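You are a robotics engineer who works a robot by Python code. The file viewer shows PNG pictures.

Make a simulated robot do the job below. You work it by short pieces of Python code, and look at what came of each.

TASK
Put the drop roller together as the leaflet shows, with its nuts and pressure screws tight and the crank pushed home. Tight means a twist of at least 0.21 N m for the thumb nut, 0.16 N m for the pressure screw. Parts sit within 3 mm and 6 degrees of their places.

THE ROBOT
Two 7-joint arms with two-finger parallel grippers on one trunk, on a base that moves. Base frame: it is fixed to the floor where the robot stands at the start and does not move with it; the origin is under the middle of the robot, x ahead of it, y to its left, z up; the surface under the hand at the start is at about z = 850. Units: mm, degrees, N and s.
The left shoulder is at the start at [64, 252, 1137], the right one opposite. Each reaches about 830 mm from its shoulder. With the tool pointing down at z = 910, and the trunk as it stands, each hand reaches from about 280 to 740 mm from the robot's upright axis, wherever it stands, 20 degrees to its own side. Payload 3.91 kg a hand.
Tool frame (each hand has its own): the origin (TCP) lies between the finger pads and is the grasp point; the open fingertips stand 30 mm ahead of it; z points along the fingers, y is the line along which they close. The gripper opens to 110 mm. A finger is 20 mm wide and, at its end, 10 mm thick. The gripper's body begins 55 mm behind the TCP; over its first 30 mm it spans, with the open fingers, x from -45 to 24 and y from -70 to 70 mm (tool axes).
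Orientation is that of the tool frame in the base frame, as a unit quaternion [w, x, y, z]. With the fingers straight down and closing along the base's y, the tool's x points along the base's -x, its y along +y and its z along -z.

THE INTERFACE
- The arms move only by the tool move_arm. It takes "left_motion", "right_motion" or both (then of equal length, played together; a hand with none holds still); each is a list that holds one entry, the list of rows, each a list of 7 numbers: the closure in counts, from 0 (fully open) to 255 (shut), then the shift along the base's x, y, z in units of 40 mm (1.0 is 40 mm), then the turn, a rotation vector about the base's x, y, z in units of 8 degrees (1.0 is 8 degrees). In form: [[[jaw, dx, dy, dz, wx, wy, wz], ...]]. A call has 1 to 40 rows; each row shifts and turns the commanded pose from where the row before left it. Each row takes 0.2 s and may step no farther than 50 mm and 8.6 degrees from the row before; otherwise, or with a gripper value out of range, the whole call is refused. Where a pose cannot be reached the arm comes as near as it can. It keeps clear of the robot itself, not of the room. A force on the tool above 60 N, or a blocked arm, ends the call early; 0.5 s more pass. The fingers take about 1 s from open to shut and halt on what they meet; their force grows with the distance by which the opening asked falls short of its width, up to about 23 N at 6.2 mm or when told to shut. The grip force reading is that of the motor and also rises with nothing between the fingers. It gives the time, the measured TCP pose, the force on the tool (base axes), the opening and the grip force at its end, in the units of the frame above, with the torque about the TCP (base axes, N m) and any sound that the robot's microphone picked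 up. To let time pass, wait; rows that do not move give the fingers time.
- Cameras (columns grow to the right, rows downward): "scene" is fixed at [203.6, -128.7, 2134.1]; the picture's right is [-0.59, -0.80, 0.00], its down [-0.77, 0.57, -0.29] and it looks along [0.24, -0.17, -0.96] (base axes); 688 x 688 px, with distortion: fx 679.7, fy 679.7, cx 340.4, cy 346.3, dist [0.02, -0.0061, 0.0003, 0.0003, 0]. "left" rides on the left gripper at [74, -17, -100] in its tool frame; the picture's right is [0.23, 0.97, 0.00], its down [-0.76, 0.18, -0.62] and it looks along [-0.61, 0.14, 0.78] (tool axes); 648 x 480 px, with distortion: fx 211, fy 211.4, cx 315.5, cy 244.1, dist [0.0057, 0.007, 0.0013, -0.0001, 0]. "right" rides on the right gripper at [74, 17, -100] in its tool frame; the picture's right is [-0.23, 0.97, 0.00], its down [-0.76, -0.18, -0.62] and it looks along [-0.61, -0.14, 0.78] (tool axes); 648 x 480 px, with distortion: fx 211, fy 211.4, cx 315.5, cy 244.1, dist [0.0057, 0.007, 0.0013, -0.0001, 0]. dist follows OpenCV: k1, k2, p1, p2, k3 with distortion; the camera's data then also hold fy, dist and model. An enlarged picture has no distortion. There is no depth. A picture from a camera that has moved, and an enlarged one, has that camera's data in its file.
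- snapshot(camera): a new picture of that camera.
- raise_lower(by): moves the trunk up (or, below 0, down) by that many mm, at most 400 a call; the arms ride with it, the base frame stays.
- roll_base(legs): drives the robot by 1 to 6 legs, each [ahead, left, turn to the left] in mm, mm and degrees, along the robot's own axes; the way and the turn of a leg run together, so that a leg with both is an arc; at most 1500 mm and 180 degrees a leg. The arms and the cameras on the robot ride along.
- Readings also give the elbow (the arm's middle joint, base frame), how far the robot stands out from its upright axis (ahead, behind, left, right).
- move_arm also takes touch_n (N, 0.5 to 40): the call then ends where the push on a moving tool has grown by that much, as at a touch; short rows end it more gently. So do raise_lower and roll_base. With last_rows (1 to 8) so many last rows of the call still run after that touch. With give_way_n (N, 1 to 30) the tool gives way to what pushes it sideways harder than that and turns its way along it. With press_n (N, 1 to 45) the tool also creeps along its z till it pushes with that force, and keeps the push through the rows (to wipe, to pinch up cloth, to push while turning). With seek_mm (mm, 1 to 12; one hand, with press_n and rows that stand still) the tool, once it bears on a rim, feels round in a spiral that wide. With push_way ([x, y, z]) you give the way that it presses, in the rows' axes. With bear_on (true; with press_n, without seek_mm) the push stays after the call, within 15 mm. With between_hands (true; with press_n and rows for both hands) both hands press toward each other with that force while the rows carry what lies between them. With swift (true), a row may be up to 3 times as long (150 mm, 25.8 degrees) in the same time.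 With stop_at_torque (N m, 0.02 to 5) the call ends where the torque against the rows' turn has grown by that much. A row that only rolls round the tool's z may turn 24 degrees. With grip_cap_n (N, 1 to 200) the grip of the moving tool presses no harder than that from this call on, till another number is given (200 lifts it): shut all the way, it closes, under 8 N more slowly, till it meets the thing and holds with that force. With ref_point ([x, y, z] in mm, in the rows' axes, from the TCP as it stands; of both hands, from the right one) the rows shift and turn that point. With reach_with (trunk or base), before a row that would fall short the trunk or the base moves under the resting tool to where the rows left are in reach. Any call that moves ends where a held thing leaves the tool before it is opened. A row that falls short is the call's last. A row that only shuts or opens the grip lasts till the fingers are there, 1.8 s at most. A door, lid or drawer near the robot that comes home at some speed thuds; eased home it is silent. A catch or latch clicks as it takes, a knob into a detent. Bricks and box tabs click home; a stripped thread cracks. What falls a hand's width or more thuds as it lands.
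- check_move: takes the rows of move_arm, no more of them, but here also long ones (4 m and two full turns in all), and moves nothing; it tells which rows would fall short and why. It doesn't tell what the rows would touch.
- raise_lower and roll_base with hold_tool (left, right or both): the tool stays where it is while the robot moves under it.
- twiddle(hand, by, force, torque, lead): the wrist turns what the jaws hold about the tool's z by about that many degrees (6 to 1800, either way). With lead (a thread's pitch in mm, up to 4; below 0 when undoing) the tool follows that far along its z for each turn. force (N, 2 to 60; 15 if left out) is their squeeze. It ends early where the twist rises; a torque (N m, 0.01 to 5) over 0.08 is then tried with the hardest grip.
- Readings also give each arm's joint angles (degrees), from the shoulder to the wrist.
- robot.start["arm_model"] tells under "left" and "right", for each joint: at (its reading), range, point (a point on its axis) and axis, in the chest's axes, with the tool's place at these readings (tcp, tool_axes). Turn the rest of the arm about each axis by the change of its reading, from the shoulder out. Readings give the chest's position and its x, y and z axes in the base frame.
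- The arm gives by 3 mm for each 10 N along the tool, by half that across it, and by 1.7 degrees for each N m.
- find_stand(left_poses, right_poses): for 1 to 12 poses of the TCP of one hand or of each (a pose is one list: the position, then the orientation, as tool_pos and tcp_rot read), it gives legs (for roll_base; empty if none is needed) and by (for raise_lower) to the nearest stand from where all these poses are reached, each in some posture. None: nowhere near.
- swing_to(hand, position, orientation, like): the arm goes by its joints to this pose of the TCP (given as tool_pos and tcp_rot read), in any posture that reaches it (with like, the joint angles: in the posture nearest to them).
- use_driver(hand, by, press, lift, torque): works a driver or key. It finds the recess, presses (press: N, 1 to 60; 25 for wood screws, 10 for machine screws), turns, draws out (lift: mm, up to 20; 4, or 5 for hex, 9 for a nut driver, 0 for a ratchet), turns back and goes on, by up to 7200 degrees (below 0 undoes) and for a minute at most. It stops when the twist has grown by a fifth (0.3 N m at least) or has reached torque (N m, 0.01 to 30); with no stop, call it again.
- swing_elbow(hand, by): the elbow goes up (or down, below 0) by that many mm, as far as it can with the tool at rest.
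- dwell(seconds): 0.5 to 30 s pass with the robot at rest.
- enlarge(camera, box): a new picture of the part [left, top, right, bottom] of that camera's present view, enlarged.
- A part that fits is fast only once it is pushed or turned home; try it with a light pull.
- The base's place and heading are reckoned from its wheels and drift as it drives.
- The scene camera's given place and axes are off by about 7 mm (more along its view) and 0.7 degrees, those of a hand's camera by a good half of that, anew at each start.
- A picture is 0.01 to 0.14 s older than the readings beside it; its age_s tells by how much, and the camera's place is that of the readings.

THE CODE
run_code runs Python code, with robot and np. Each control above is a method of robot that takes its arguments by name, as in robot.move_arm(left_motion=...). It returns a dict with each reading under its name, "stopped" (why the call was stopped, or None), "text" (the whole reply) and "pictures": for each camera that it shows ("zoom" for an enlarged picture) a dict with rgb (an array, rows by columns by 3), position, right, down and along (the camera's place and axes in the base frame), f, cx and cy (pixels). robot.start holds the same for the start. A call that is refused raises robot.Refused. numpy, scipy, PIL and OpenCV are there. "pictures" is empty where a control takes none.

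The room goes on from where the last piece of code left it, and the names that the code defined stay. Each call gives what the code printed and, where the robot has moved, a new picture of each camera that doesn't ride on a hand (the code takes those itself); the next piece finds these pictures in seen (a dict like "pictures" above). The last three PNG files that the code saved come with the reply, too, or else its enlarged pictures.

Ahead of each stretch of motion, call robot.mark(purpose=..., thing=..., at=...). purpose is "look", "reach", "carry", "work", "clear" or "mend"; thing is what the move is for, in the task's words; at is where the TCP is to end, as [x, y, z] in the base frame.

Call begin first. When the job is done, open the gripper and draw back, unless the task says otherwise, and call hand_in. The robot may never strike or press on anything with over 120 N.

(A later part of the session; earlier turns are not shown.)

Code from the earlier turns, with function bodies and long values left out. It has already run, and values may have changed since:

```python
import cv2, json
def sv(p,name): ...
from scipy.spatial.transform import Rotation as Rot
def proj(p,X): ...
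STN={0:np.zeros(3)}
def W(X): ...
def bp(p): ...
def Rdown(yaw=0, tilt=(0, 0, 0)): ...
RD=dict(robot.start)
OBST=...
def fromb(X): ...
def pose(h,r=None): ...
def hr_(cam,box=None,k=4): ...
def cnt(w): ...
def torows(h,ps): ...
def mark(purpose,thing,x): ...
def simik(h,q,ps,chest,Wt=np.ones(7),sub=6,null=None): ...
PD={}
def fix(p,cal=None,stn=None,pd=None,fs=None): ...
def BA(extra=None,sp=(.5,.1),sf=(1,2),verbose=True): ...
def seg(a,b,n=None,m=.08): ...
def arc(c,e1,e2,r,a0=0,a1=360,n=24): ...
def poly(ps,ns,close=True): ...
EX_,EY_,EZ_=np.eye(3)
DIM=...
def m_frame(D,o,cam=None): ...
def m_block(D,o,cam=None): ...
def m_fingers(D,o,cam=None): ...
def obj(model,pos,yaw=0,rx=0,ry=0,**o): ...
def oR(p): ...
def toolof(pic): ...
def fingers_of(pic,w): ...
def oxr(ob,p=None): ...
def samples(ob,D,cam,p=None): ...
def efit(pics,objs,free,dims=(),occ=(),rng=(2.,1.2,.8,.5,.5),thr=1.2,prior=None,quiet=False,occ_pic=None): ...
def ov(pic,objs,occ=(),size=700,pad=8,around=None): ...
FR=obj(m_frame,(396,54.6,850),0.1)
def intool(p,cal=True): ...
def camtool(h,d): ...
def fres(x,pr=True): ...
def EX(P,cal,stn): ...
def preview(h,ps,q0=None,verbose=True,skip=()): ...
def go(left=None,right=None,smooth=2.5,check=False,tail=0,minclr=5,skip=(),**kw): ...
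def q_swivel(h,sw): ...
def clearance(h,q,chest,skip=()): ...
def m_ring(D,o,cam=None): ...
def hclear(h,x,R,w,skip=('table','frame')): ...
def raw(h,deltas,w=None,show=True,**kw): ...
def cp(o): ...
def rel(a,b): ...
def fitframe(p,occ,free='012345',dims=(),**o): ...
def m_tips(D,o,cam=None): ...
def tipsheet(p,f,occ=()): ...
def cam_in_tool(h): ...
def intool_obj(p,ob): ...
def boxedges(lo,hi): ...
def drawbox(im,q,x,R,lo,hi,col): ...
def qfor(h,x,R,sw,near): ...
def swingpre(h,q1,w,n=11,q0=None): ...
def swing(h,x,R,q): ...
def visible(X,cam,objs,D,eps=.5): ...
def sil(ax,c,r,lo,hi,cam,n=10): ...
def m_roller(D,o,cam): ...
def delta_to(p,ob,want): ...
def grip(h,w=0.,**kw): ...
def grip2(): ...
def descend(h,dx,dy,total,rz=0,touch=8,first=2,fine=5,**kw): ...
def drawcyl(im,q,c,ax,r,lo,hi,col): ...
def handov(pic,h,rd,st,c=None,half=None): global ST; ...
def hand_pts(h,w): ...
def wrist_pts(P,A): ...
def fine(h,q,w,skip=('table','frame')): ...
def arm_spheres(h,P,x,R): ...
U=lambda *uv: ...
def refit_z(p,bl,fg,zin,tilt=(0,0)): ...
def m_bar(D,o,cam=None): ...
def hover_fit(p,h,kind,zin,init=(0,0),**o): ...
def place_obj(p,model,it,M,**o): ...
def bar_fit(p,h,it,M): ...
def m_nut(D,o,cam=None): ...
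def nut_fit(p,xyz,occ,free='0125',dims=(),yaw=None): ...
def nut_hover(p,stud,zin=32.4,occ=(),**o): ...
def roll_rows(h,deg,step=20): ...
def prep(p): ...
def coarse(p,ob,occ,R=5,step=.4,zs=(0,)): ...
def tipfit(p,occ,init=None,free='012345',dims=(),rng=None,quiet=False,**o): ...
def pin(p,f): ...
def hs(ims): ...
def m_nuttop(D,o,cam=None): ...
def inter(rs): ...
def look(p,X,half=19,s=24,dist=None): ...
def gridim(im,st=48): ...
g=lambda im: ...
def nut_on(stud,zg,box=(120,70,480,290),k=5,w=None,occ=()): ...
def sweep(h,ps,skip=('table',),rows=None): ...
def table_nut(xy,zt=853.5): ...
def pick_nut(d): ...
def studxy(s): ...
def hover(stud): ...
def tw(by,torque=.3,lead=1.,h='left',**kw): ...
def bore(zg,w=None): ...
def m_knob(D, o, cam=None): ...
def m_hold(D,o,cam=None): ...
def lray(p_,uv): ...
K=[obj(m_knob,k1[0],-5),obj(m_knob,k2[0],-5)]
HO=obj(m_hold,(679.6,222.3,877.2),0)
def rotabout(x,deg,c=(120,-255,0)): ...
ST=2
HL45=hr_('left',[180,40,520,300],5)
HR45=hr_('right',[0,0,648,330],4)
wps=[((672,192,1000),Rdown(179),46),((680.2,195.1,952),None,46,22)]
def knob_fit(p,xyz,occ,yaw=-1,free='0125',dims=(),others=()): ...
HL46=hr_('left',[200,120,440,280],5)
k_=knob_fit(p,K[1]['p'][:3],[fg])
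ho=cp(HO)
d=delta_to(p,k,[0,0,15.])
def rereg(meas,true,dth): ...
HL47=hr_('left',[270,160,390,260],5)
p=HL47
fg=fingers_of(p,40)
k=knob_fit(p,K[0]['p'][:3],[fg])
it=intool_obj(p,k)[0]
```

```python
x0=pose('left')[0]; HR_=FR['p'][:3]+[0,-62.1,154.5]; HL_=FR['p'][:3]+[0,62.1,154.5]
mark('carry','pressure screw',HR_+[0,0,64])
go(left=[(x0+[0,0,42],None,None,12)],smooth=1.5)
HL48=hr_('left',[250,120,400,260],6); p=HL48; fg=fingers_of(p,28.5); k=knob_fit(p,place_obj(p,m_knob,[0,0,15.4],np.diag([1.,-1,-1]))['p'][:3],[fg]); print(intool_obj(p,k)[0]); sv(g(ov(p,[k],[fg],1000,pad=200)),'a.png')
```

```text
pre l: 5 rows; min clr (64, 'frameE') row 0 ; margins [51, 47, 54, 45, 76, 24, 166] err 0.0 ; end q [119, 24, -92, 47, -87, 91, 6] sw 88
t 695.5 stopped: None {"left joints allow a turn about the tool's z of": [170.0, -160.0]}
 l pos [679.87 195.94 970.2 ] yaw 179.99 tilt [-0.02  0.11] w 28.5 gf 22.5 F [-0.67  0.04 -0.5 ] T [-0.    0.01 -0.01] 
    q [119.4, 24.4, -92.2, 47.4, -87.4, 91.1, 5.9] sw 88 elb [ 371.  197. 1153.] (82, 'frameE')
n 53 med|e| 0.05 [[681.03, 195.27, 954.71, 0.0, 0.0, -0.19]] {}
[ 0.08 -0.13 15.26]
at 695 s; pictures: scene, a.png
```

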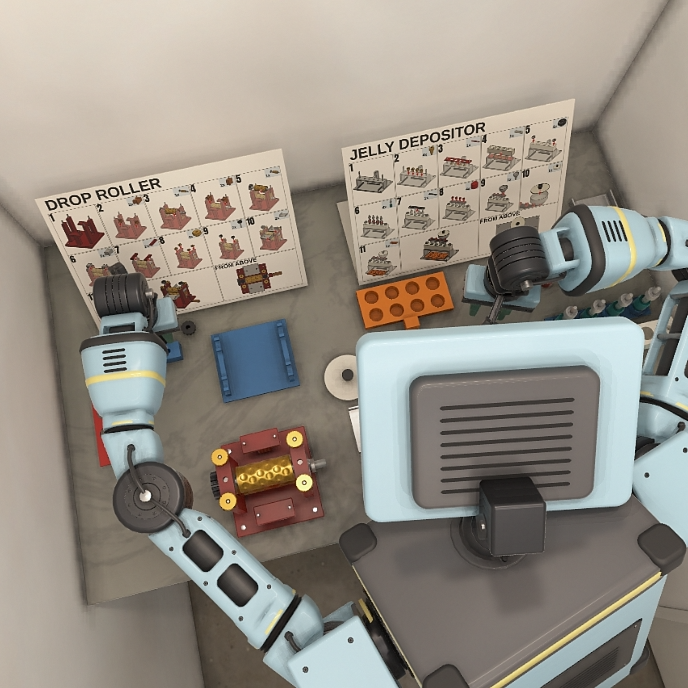

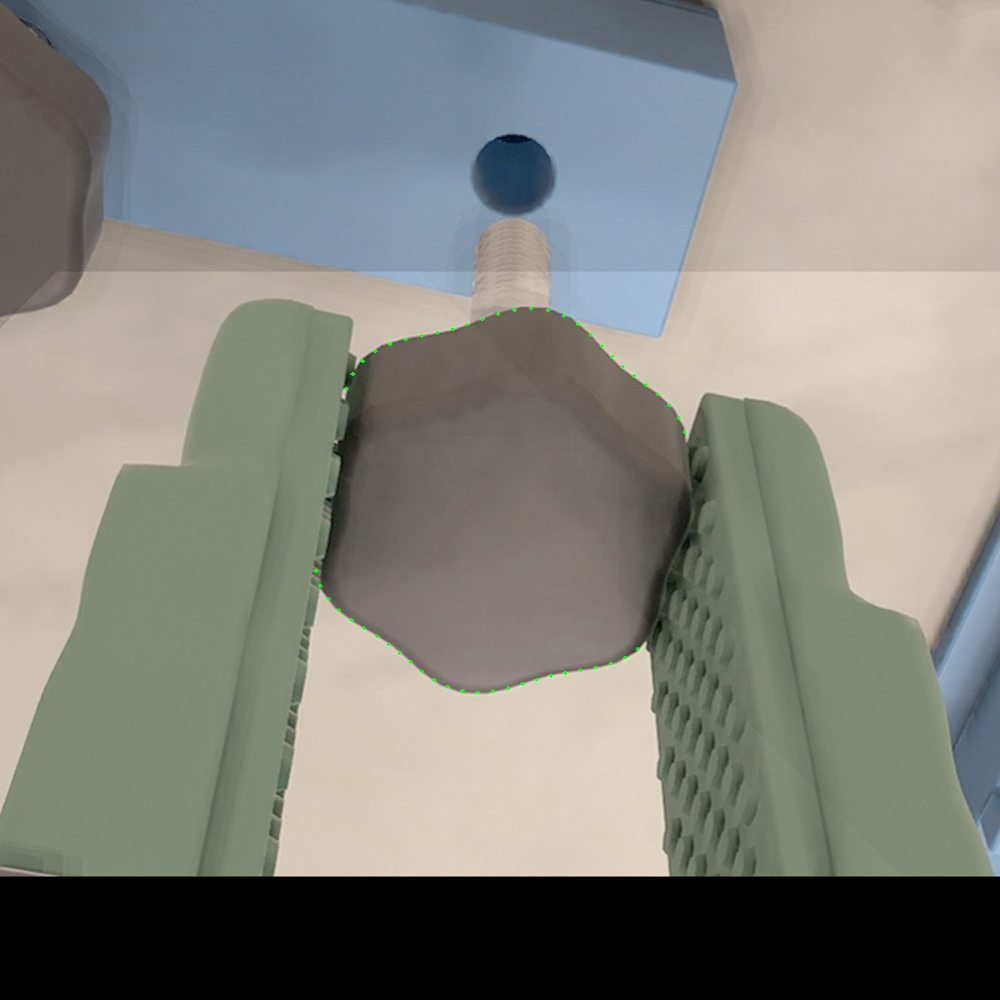

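```python
DIM.update(sl=58.,srr=4.)
def m_shank(D,o,cam=None):
    # origin: knob's top centre. sides and the rounded tip's near edge
    a=np.arctan2(cam[1],cam[0]); e=np.array([np.cos(a),np.sin(a),0]); nrm=np.array([-e[1],e[0],0]); r=D['srr']; L=D['sl']; E=[]
    for s in(1,-1): E.append(seg(s*r*nrm+[0,0,-L+2],s*r*nrm+[0,0,-L+20],14))
    t=np.linspace(-1.1,1.1,14); E.append(((r-.1)*(np.cos(t)[:,None]*e+np.sin(t)[:,None]*nrm)+[0,0,-L+1],-np.sin(t)[:,None]*e+np.cos(t)[:,None]*nrm))
    return E,[('cyl',2,(0,0),r-.5,-L+1,-12)]
def m_screw(D,o,cam=None):
    a,b=m_knob(D,o,cam); c,d=m_shank(D,o,cam); return a+c,[('cyl',2,(0,0),D['kr'],-D['kh'],0)] if False else b+d
s=cp(k); s['model']=m_screw
efit([p],[s],['0'],occ=[fg],dims=('sl','srr'),rng=(3,2,1,.6),prior=[.05,6,.5])
im1=g(ov(p,[s],[fg],700,pad=40))
x0=pose('left')[0]; zt=15.3+DIM['sl']; print('tip in tool z',zt)
wps=[((650,180,1040),None,None),((530,110,1116),None,None),((430,35,1116),None,None),(HR_+[0,4,zt+30],None,None,28),(HR_+[0,0,zt+7],None,None,12)]
ps=go(left=wps,smooth=2,check=True); print([(p_[0].round().astype(int).tolist(),round(float(OBST['frame'](np.array([p_[0]-[0,0,zt]]))[0]))) for p_ in ps['left']]); sv(im1,'a.png')
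```

```text
n 92 med|e| 0.09 [[681.05, 195.27, 954.71, 0.0, 0.0, -0.19]] {'sl': 57.2, 'srr': 3.82}
tip in tool z 72.49934642991258
 pre l: 16 rows; min clr (78, 'lwallE') row 9 ; margins [32, 48, 55, 14, 77, 11, 101] err 0.0 ; end q [136, 44, -83, 130, -66, 96, 71] sw 87
every row is in reach
[([676, 194, 979], 240), ([666, 189, 1002], 229), ([650, 180, 1031], 211), ([628, 167, 1054], 187), ([601, 151, 1071], 158), ([574, 136, 1088], 129), ([547, 120, 1104], 103), ([519, 101, 1114], 77), ([491, 81, 1116], 52), ([462, 59, 1116], 29), ([436, 38, 1115], 23), ([414, 17, 1112], 20), ([401, 2, 1106], 14), ([396, -5, 1097], 4), ([396, -7, 1088], 0), ([396, -8, 1085], 0)]
at 695 s; pictures: scene, a.png
```

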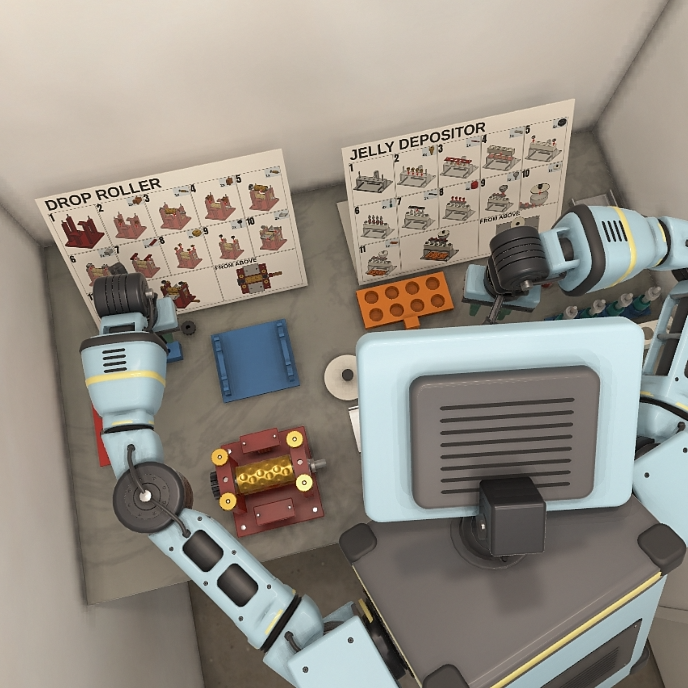

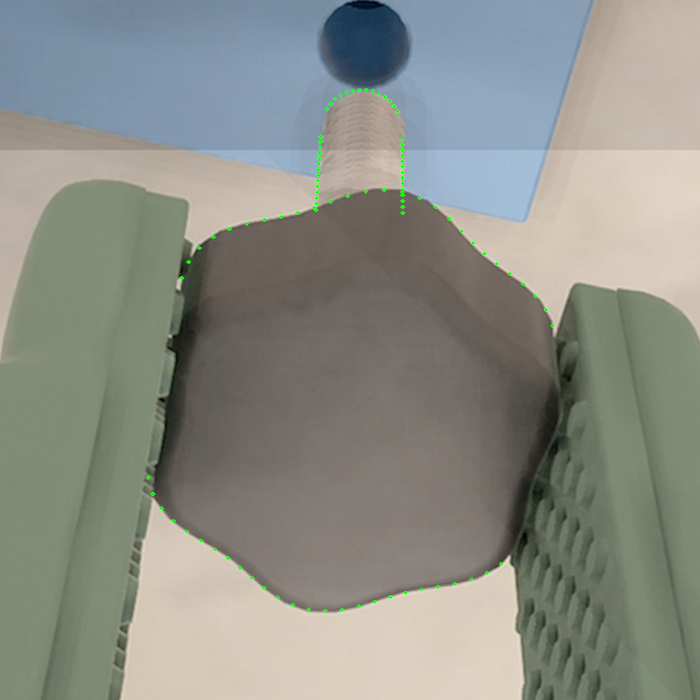

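```python
go(left=wps,smooth=2)
def m_hole(D,o,cam=None): return [arc((0,0,0),EX_,EY_,D['bc'],n=32)],[]
res={'R':[],'L':[]}
for nme in ('HL39','HL41','HL43'):
    p_=globals()[nme]; fg_=fingers_of(p_,26.9); n_=nut_fit(p_,place_obj(p_,m_nut,[0,0,28],np.diag([1.,-1,-1]),N=12)['p'][:3],[fg_]); f_=tipfit(p_,[fg_,n_],quiet=True); pin(p_,f_)
    for sname,H in (('R',HR_),('L',HL_)):
        if (nme,sname) in (('HL39','R'),('HL41','R')): continue
        h_=obj(m_hole,H); efit([p_],[h_],['01'],rng=(2,1.2,.8,.5,.4),quiet=True); print(nme,sname,h_['p'][:3]-H); q=bp(p_); d_=h_['p'][:3]-q['position']; res[sname].append((q['position'],d_/np.linalg.norm(d_)))
print(inter(res['L'])[0]-HL_,inter(res['L'])[1])
HL49=hr_('left',[120,20,520,290],4); p=HL49; fg=fingers_of(p,28.5); s=place_obj(p,m_screw,[0,0,15.3],np.diag([1.,-1,-1]))
efit([p],[s],['0125'],occ=[fg],rng=(1.2,.8,.5,.4)); print(intool_obj(p,s)[0])
kocc=obj(m_nut,s['p'][:3]+[0,0,-11],N=12); f=tipfit(p,[fg,s,kocc]); sv(tipsheet(p,f,[fg,s,kocc]),'b.png')
tip=dict(s,p=np.r_[s['p'][:3]+oR(s['p'])@[0,0,-DIM['sl']],0,0,0]); print('tip rel hole',rel(tip,f)[0]-[0,-62.1,154.5])
sv(g(ov(p,[s,f],[fg],1100)),'a.png')
```

```text
pre l: 16 rows; min clr (78, 'lwallE') row 9 ; margins [32, 48, 55, 14, 77, 11, 101] err 0.0 ; end q [136, 44, -83, 130, -66, 96, 71] sw 87
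t 699.0 stopped: None {"left joints allow a turn about the tool's z of": [250.0, -110.0]}
 l pos [ 395.45   -7.88 1085.1 ] yaw 179.99 tilt [-0.02  0.11] w 28.5 gf 23.2 F [ 1.31  0.24 -0.5 ] T [-0.01  0.01  0.02] 
    q [137.9, 44.3, -84.3, 130.4, -65.0, 95.4, 71.0] sw 86 elb [ 270.  272. 1233.] (85, 'lwallE')
n 136 med|e| 0.07 [[432.35, 115.55, 1031.85, 0.0, 0.0, 27.45]] {}
HL39 L [ 0.79 -0.7   0.  ]
n 139 med|e| 0.06 [[433.72, -9.69, 1032.33, 0.0, 0.0, -3.28]] {}
HL41 L [0.04 0.83 0.  ]
n 139 med|e| 0.07 [[359.58, -8.0, 1032.15, 0.0, 0.0, 14.58]] {}
HL43 R [-0.38  0.26  0.  ]
HL43 L [0.7  0.91 0.  ]
[ 0.98 -0.06  1.31] [np.float64(0.038925513162281246), np.float64(0.015484441023351326), np.float64(0.05333587859047981)]
n 91 med|e| 0.10 [[397.65, -8.87, 1068.93, 0.05, 0.0, -0.26]] {}
[ 0.14 -0.   15.25]
n 78 med|e| 0.04 [[395.11, 52.99, 851.54, 0.17, 0.13, -0.01]] {}
tip rel hole [2.17 0.75 5.88]
at 699 s; pictures: scene, b.png, a.png
```

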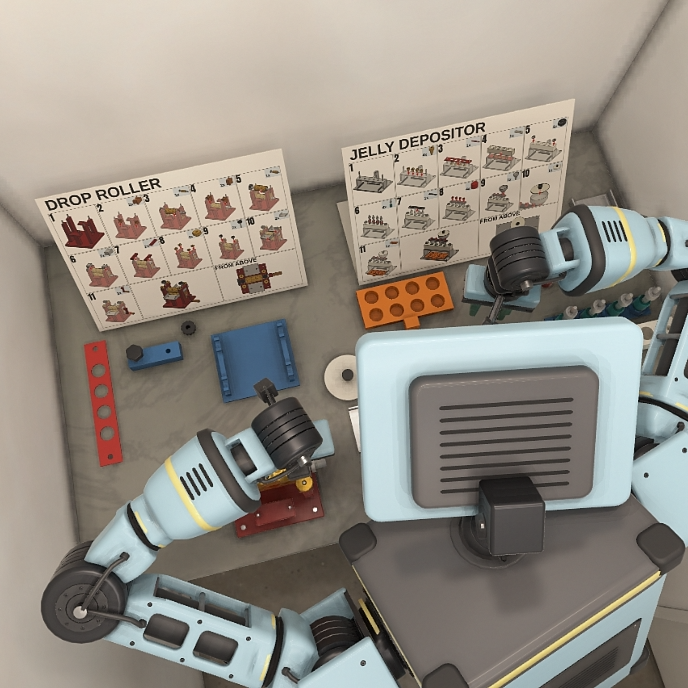

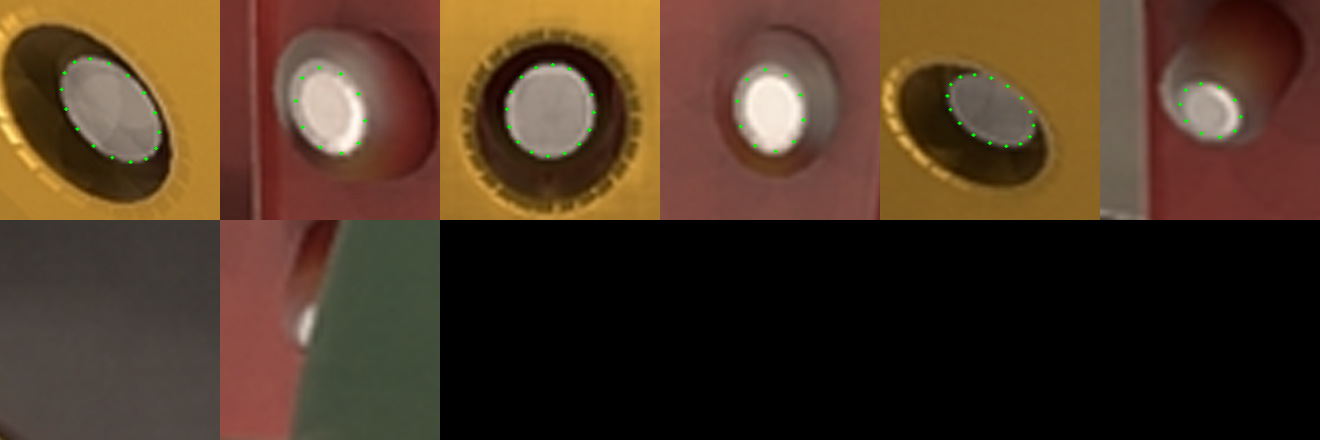

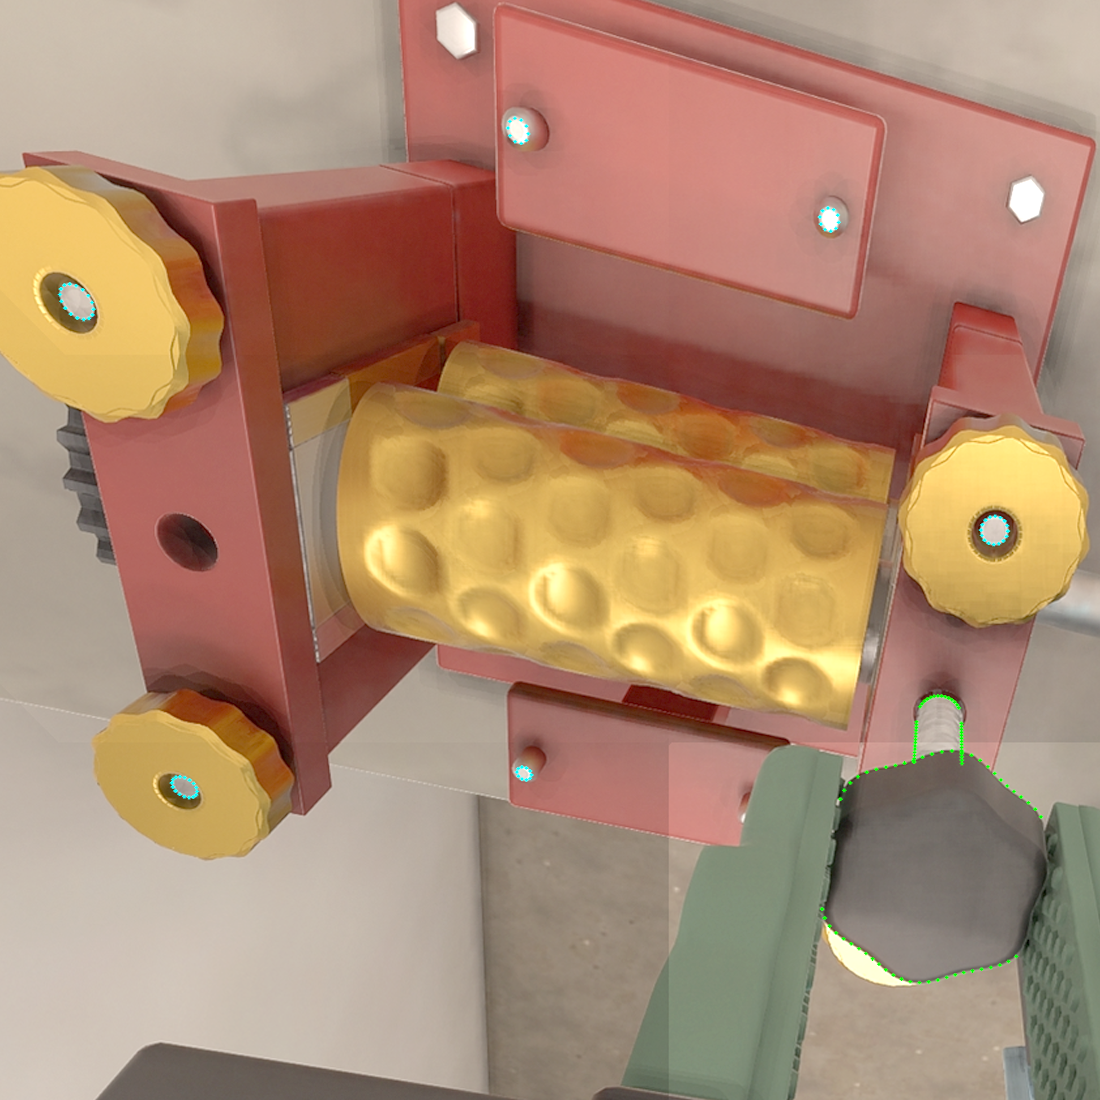

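```python
mark('carry','pressure screw',pose('left')[0]+[-2.2,-.5,-15])
r=descend('left',-2.2,-.5,20.,touch=5,first=1,fine=7.5)
def scr(zg=15.3,w=None,box=(120,20,520,290),k=4,yaw=0):
    p=hr_('left',list(box),k); fg=fingers_of(p,RD['left_gripper_width']); s=place_obj(p,m_knob,[0,0,zg],np.diag([1.,-1,-1])@Rot.from_euler('z',yaw,degrees=True).as_matrix())
    efit([p],[s],['0125'],occ=[fg],rng=(2.5,1.5,1,.7,.5,.4),prior=[3,3,3,10]); kocc=obj(m_nut,s['p'][:3]+[0,0,-11],N=12); f=tipfit(p,[fg,kocc])
    print('in tool',intool_obj(p,s)[0],'knob top in frame',rel(s,f)[0]); s2=dict(s,model=m_screw); sv(g(ov(p,[s2,f],[fg],1000)),'a.png'); return p,s,f
HL50,s,f=scr()
```

```text
t 700.2 stopped: stopped in row 4 (left hand): the force on the tool changed by as much as was asked; the commanded pose now lies on the row's line, as far along as the tool got {"left joints allow a turn about the tool's z of": [250.0, -110.0], 'stopped in row 4 (left hand)': "the force on the tool changed by as much as was asked; the commanded pose now lies on the row's line, as far along as the tool got"}
 l pos [ 394.35   -9.12 1081.9 ] yaw 179.99 tilt [-0.02  0.11] w 28.5 gf 23.4 F [ 1.28 -0.43 -0.5 ] T [ 0.01 -0.02  0.01] 
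    q [137.6, 44.3, -84.3, 131.0, -65.2, 95.2, 71.5] sw 86 elb [ 270.  272. 1232.] (85, 'lwallE')
went down 3.2 of 20.0
n 53 med|e| 0.05 [[393.52, -9.5, 1066.25, -0.01, -0.06, -0.49]] {}
n 77 med|e| 0.05 [[393.18, 52.95, 851.54, 0.12, 0.11, -0.09]] {}
in tool [ 0.04 -0.18 15.38] knob top in frame [  0.04 -62.02 214.84]
at 700 s; pictures: scene, a.png
```

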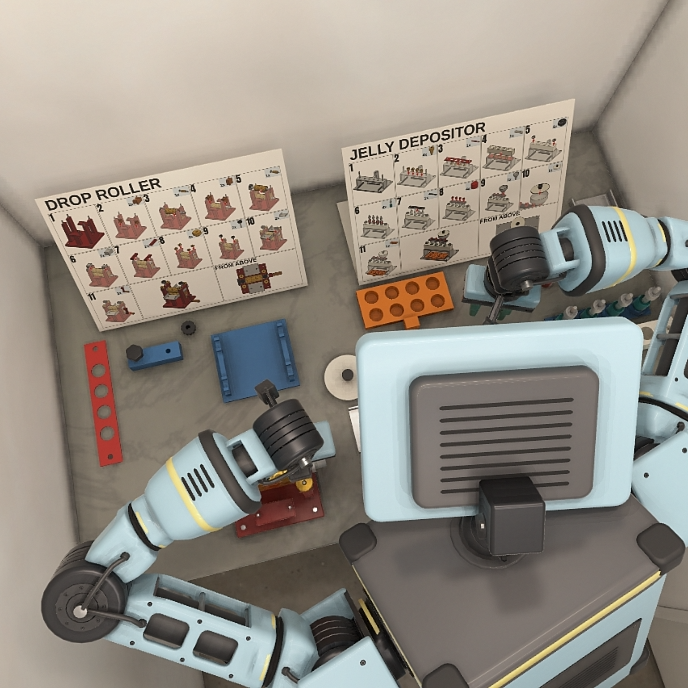

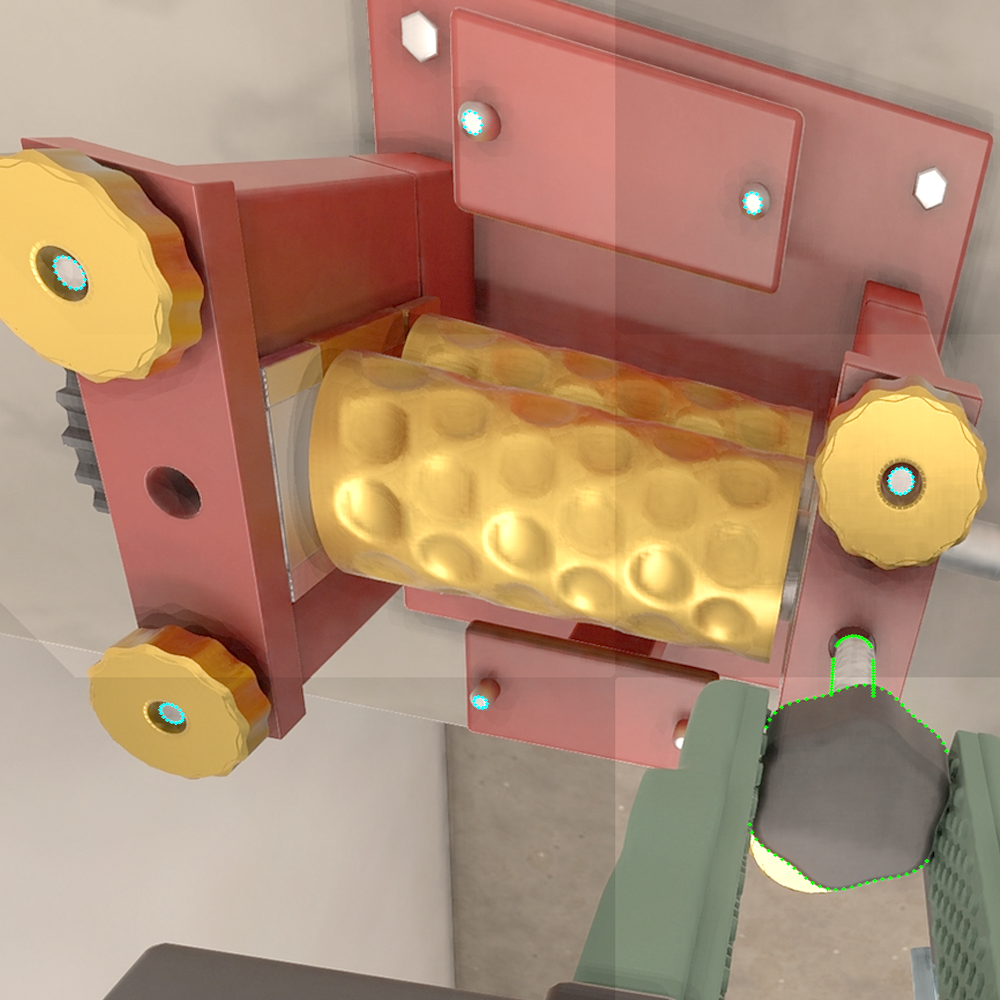

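```python
HL51=hr_('left',[290,140,360,200],8); p=HL51; PD[p['id']]=PD.get(HL50['id'],np.zeros(6))
Hc=f['p'][:3]+oR(f['p'])@[0,-62.1+.26,155.8]
L=look(p,Hc,half=9,s=50); im=g(L['rgb']); im2=im.copy()
for rr,zz,col in((4.42,0,(0,255,0)),):
    for u in proj(L,arc(Hc+[0,0,zz],EX_,EY_,rr,n=48)[0]): cv2.circle(im2,(int(u[0]),int(u[1])),2,col,-1)
tp=s['p'][:3]+[0,0,-58.5]
for zz,rr in((1,3.9),(0,3)):
    for u in proj(L,arc(tp+[0,0,zz],EX_,EY_,rr,n=48)[0]): cv2.circle(im2,(int(u[0]),int(u[1])),2,(255,0,255),-1)
sv(hs([im,im2]),'a.png')
```

```text
at 700 s; pictures: a.png
```

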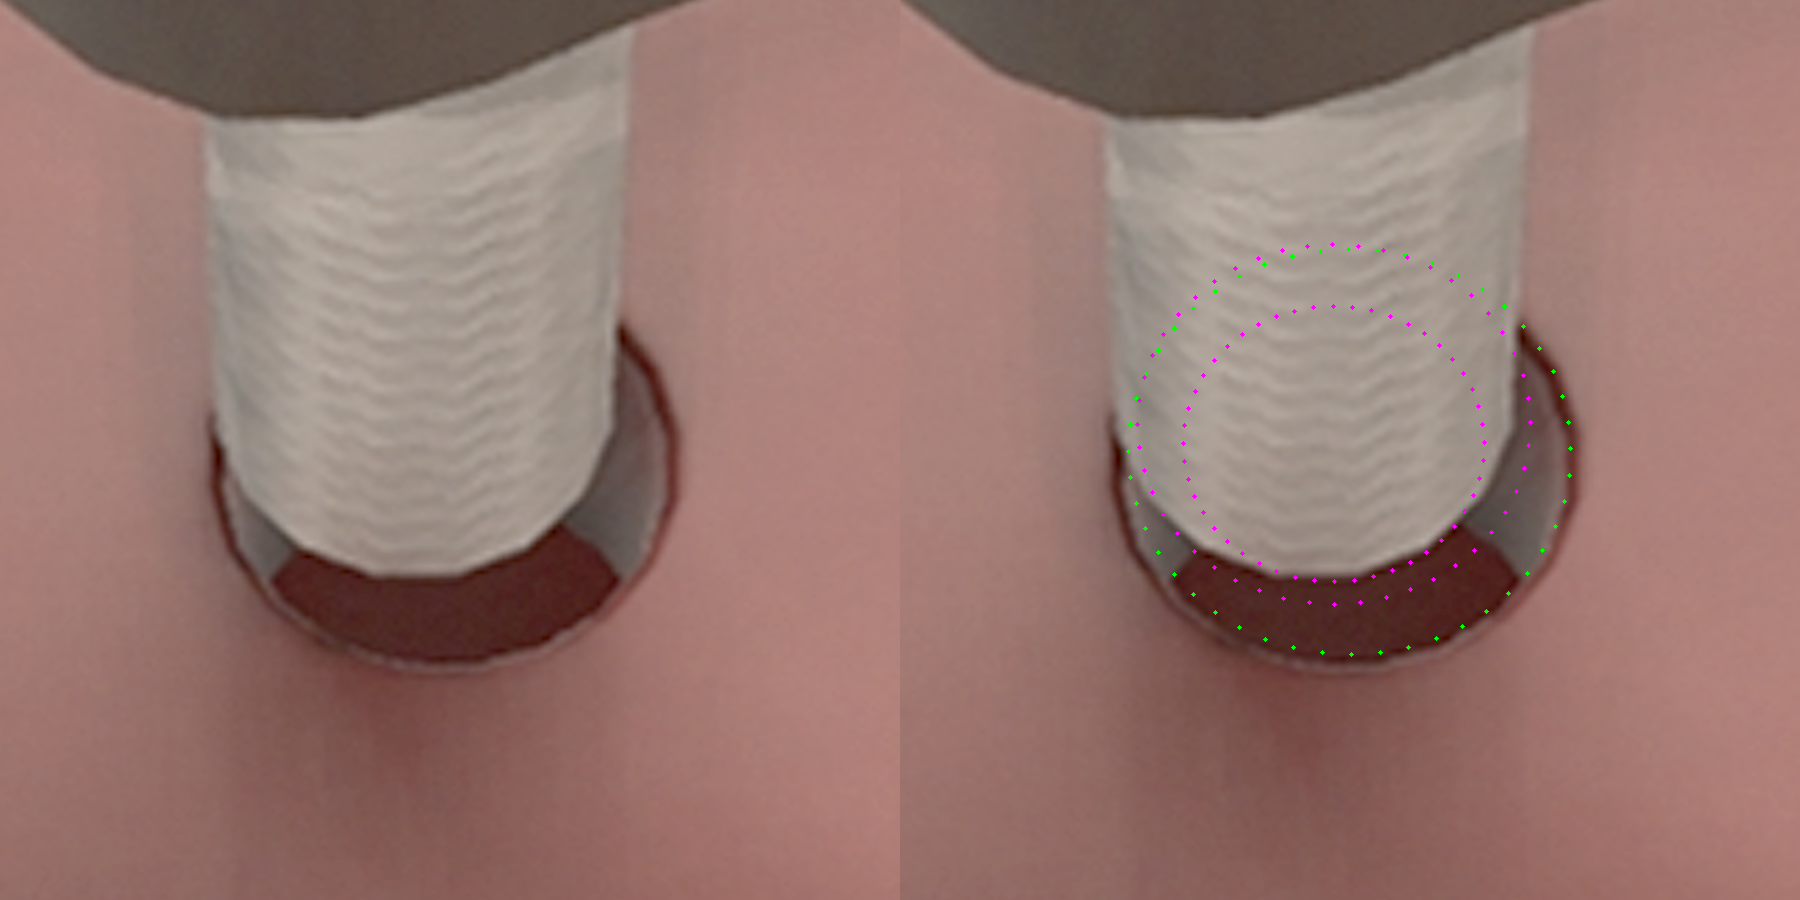

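```python
mark('carry','pressure screw',pose('left')[0]+[.7,.6,-11])
r=raw('left',[(.7,.6,.3),(0,0,-1.25),(0,0,-1.25),(0,0,-2.5),(0,0,-2.5)]+[(0,0,-1.25)]*7,touch_n=5)
HL52,s,f=scr()
```

```text
t 702.2 stopped: stopped in row 7 (left hand): the force on the tool changed by as much as was asked; the commanded pose now lies on the row's line, as far along as the tool got {"left joints allow a turn about the tool's z of": [250.0, -110.0], 'stopped in row 7 (left hand)': "the force on the tool changed by as much as was asked; the commanded pose now lies on the row's line, as far along as the tool got"}
 l pos [ 394.97   -8.53 1074.4 ] yaw 179.99 tilt [-0.02  0.11] w 28.5 gf 22.9 F [-0.55 -0.24  0.4 ] T [ 0.03 -0.02  0.02] 
    q [136.7, 44.4, -84.8, 131.5, -66.5, 94.7, 71.6] sw 86 elb [ 271.  273. 1227.] (84, 'lwallE')
n 49 med|e| 0.05 [[394.67, -9.77, 1058.3, 0.14, -0.06, -0.19]] {}
n 79 med|e| 0.05 [[393.05, 52.76, 851.57, 0.24, 0.12, -0.02]] {}
in tool [ 0.2  -0.18 15.38] knob top in frame [  1.19 -61.67 206.99]
at 702 s; pictures: scene, a.png
```

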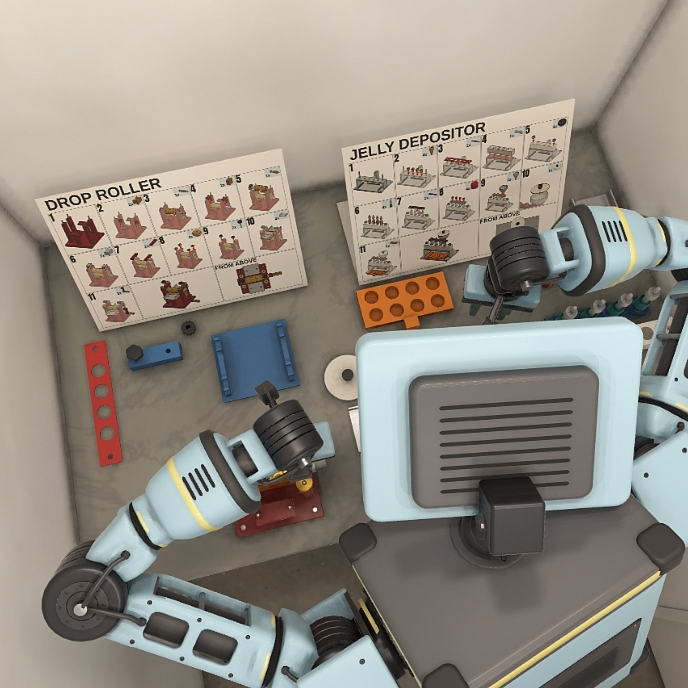

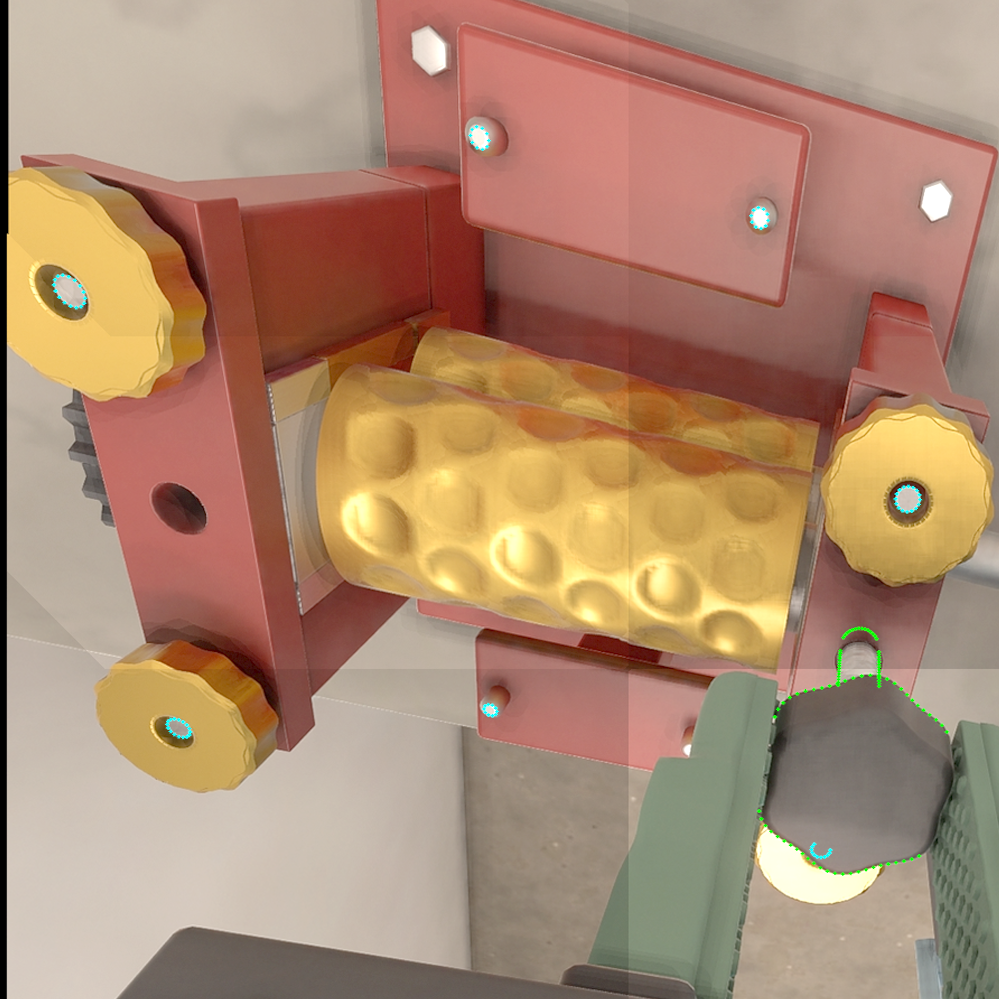

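```python
mark('work','pressure screw',pose('left')[0]+[0,0,-6])
rows=roll_rows('left',180,15); rows[0]=(-.6,-.2)+rows[0][2:]
r=raw('left',rows,press_n=4)
HL53,s,f=scr()
```

```text
t 705.1 stopped: None {"left joints allow a turn about the tool's z of": [70.0, -290.0]}
 l pos [ 394.52   -6.98 1073.6 ] yaw -0.01 tilt [-0.02  0.11] w 28.5 gf 23.1 F [ 0.37 -0.6   2.6 ] T [-0.02  0.    0.03] 
    q [113.9, 39.1, -59.8, 131.7, -71.7, 112.3, -101.5] sw 106 elb [ 309.  262. 1138.] (87, 'lwallE')
n 55 med|e| 0.09 [[395.76, -9.0, 1057.7, -0.12, 0.2, -180.23]] {}
n 66 med|e| 0.05 [[396.81, 52.77, 851.14, -0.11, -0.09, -0.06]] {}
in tool [ 0.12 -0.28 15.61] knob top in frame [ -0.68 -62.15 206.45]
at 705 s; pictures: scene, a.png
```

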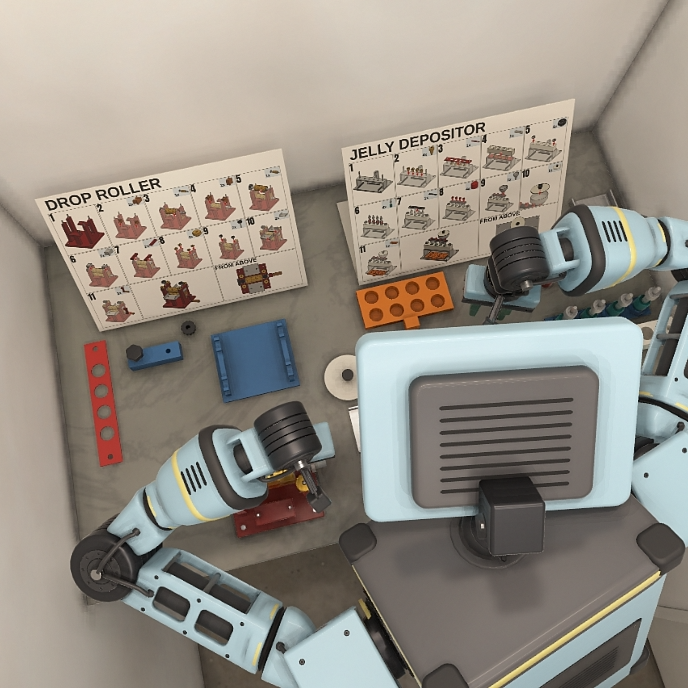

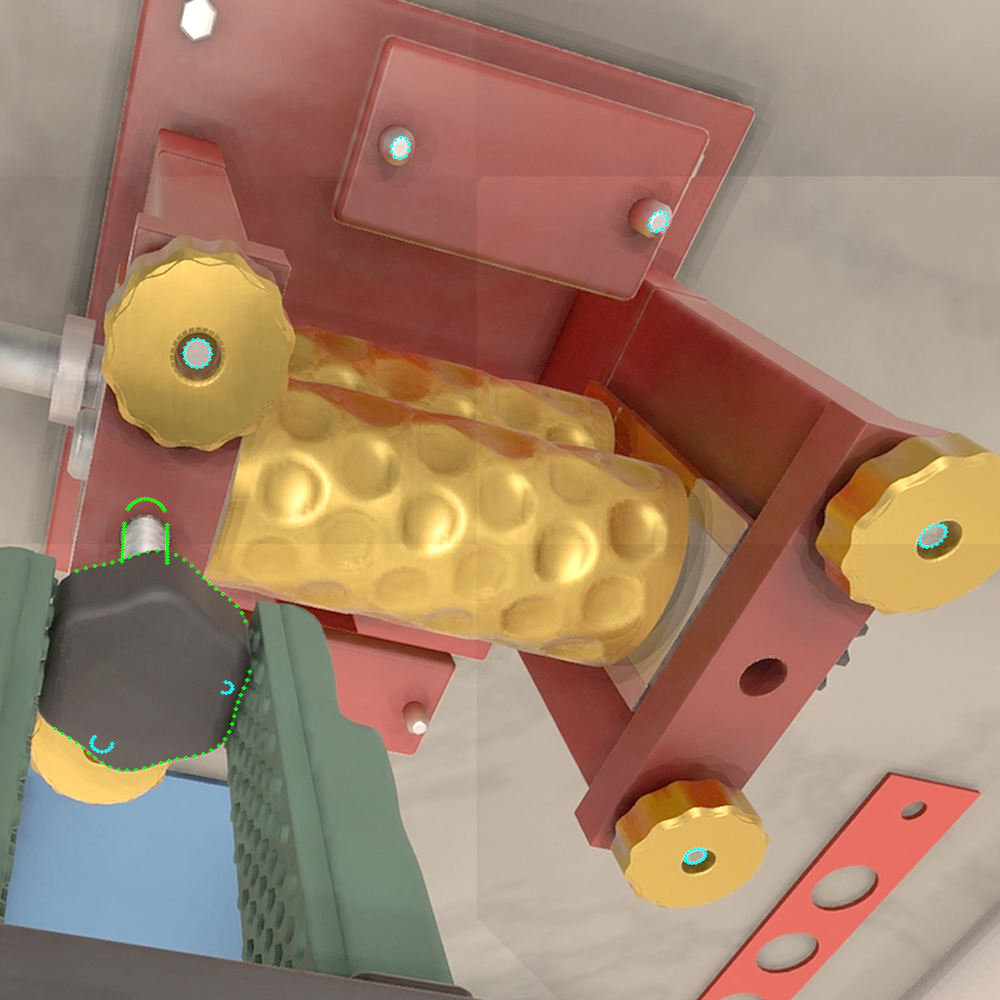

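```python
r=tw(720,torque=.23,lead=1.25)
HL54,s,f=scr(15.5)
```

```text
t 749.6 stopped: None {'left_mean force': [0.12, 0.04, 0.06], 'right_mean force': [0.17, 0.01, -0.14], 'fingers rolled': 720.0, 'strokes': 5}
 l pos [ 394.64   -8.02 1071.3 ] yaw -0.12 tilt [0.49 0.45] w 44.7 gf 0.1 F [-0.93 -0.62  0.2 ] T [-0.01  0.01 -0.02] 
    q [111.0, 37.5, -57.2, 131.7, -72.7, 115.2, -100.6] sw 109 elb [ 316.  256. 1125.] (91, 'lwallE')
n 62 med|e| 0.06 [[395.44, -8.66, 1055.94, 0.41, 0.35, -180.02]] {}
n 75 med|e| 0.05 [[396.48, 52.63, 852.15, -0.24, -0.13, -0.07]] {}
in tool [ 0.26 -0.14 15.94] knob top in frame [ -0.5  -62.15 203.53]
at 750 s; pictures: scene, a.png
```

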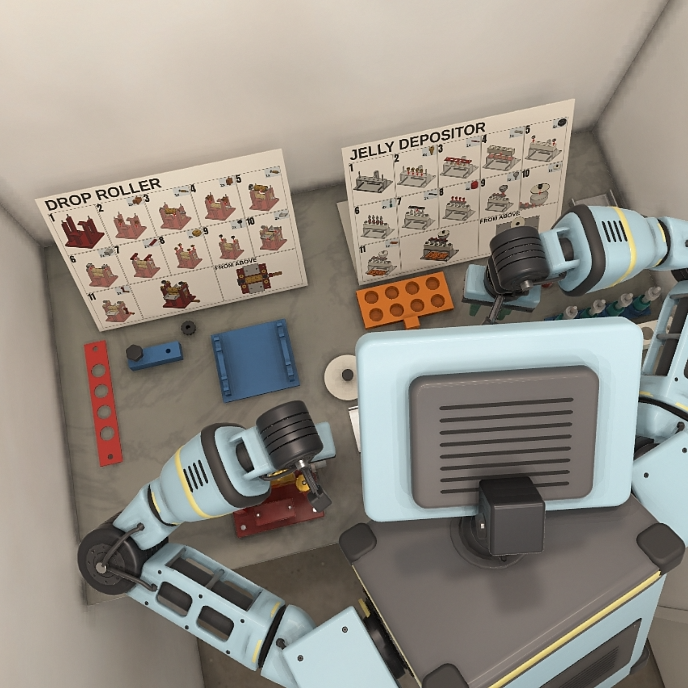

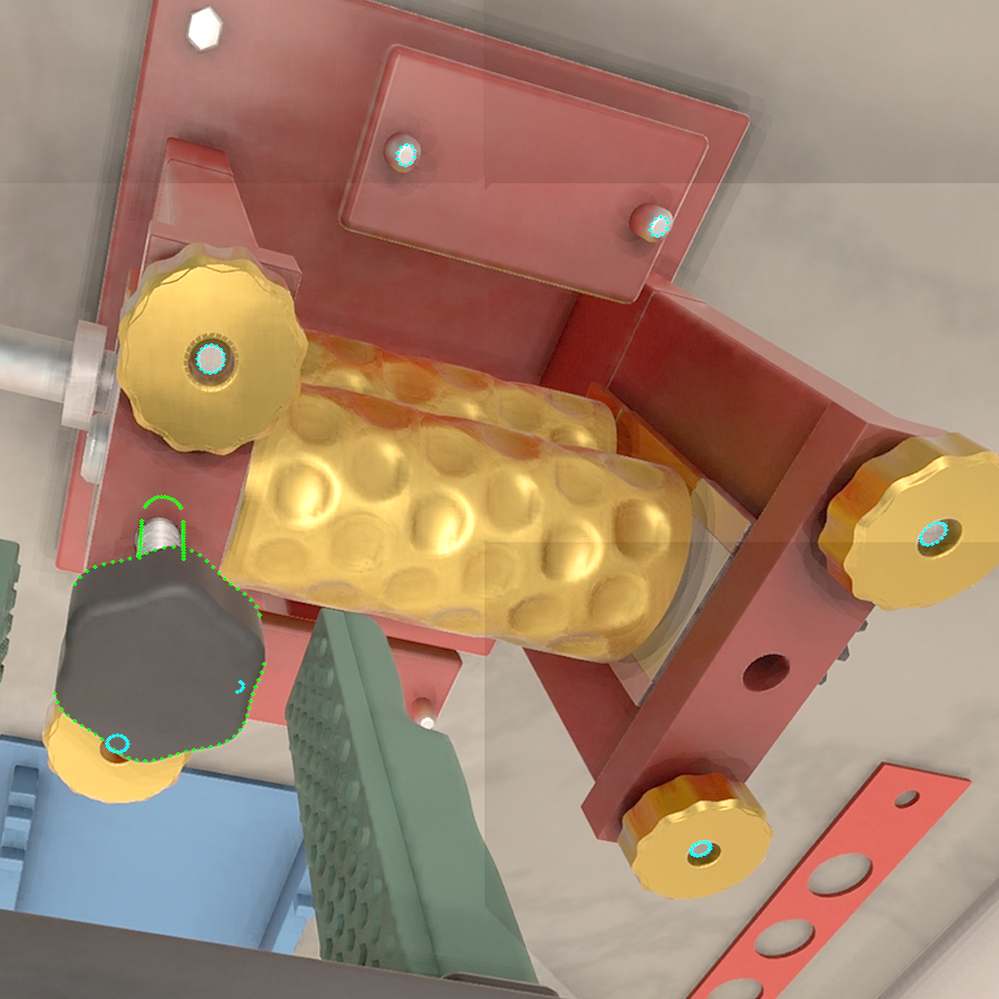

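```python
r=tw(1080,torque=.23,lead=1.25)
HL55,s,f=scr(15.9)
```

```text
t 798.2 stopped: the twist at the wrist rose to the torque asked for {'left_mean force': [0.03, -0.06, 0.01], 'right_mean force': [-0.14, -0.16, 0.1], 'fingers rolled': 540.0, 'strokes': 6}
 l pos [ 394.54   -7.29 1070.2 ] yaw 91.50 tilt [0.24 0.8 ] w 44.2 gf 0.0 F [-0.3  0.2  0.2] T [ 0.   -0.01  0.03] 
    q [117.7, 40.5, -65.1, 131.5, -71.1, 108.8, -11.4] sw 102 elb [ 303.  266. 1154.] (85, 'lwallE')
n 47 med|e| 0.16 [[394.46, -9.26, 1054.16, 0.26, 0.75, -99.79]] {}
n 29 med|e| 0.16 [[396.29, 53.89, 853.83, 0.31, -0.57, 0.03]] {}
in tool [ 0.91  0.68 15.44] knob top in frame [  0.14 -62.05 200.68]
at 798 s; pictures: scene, a.png
```

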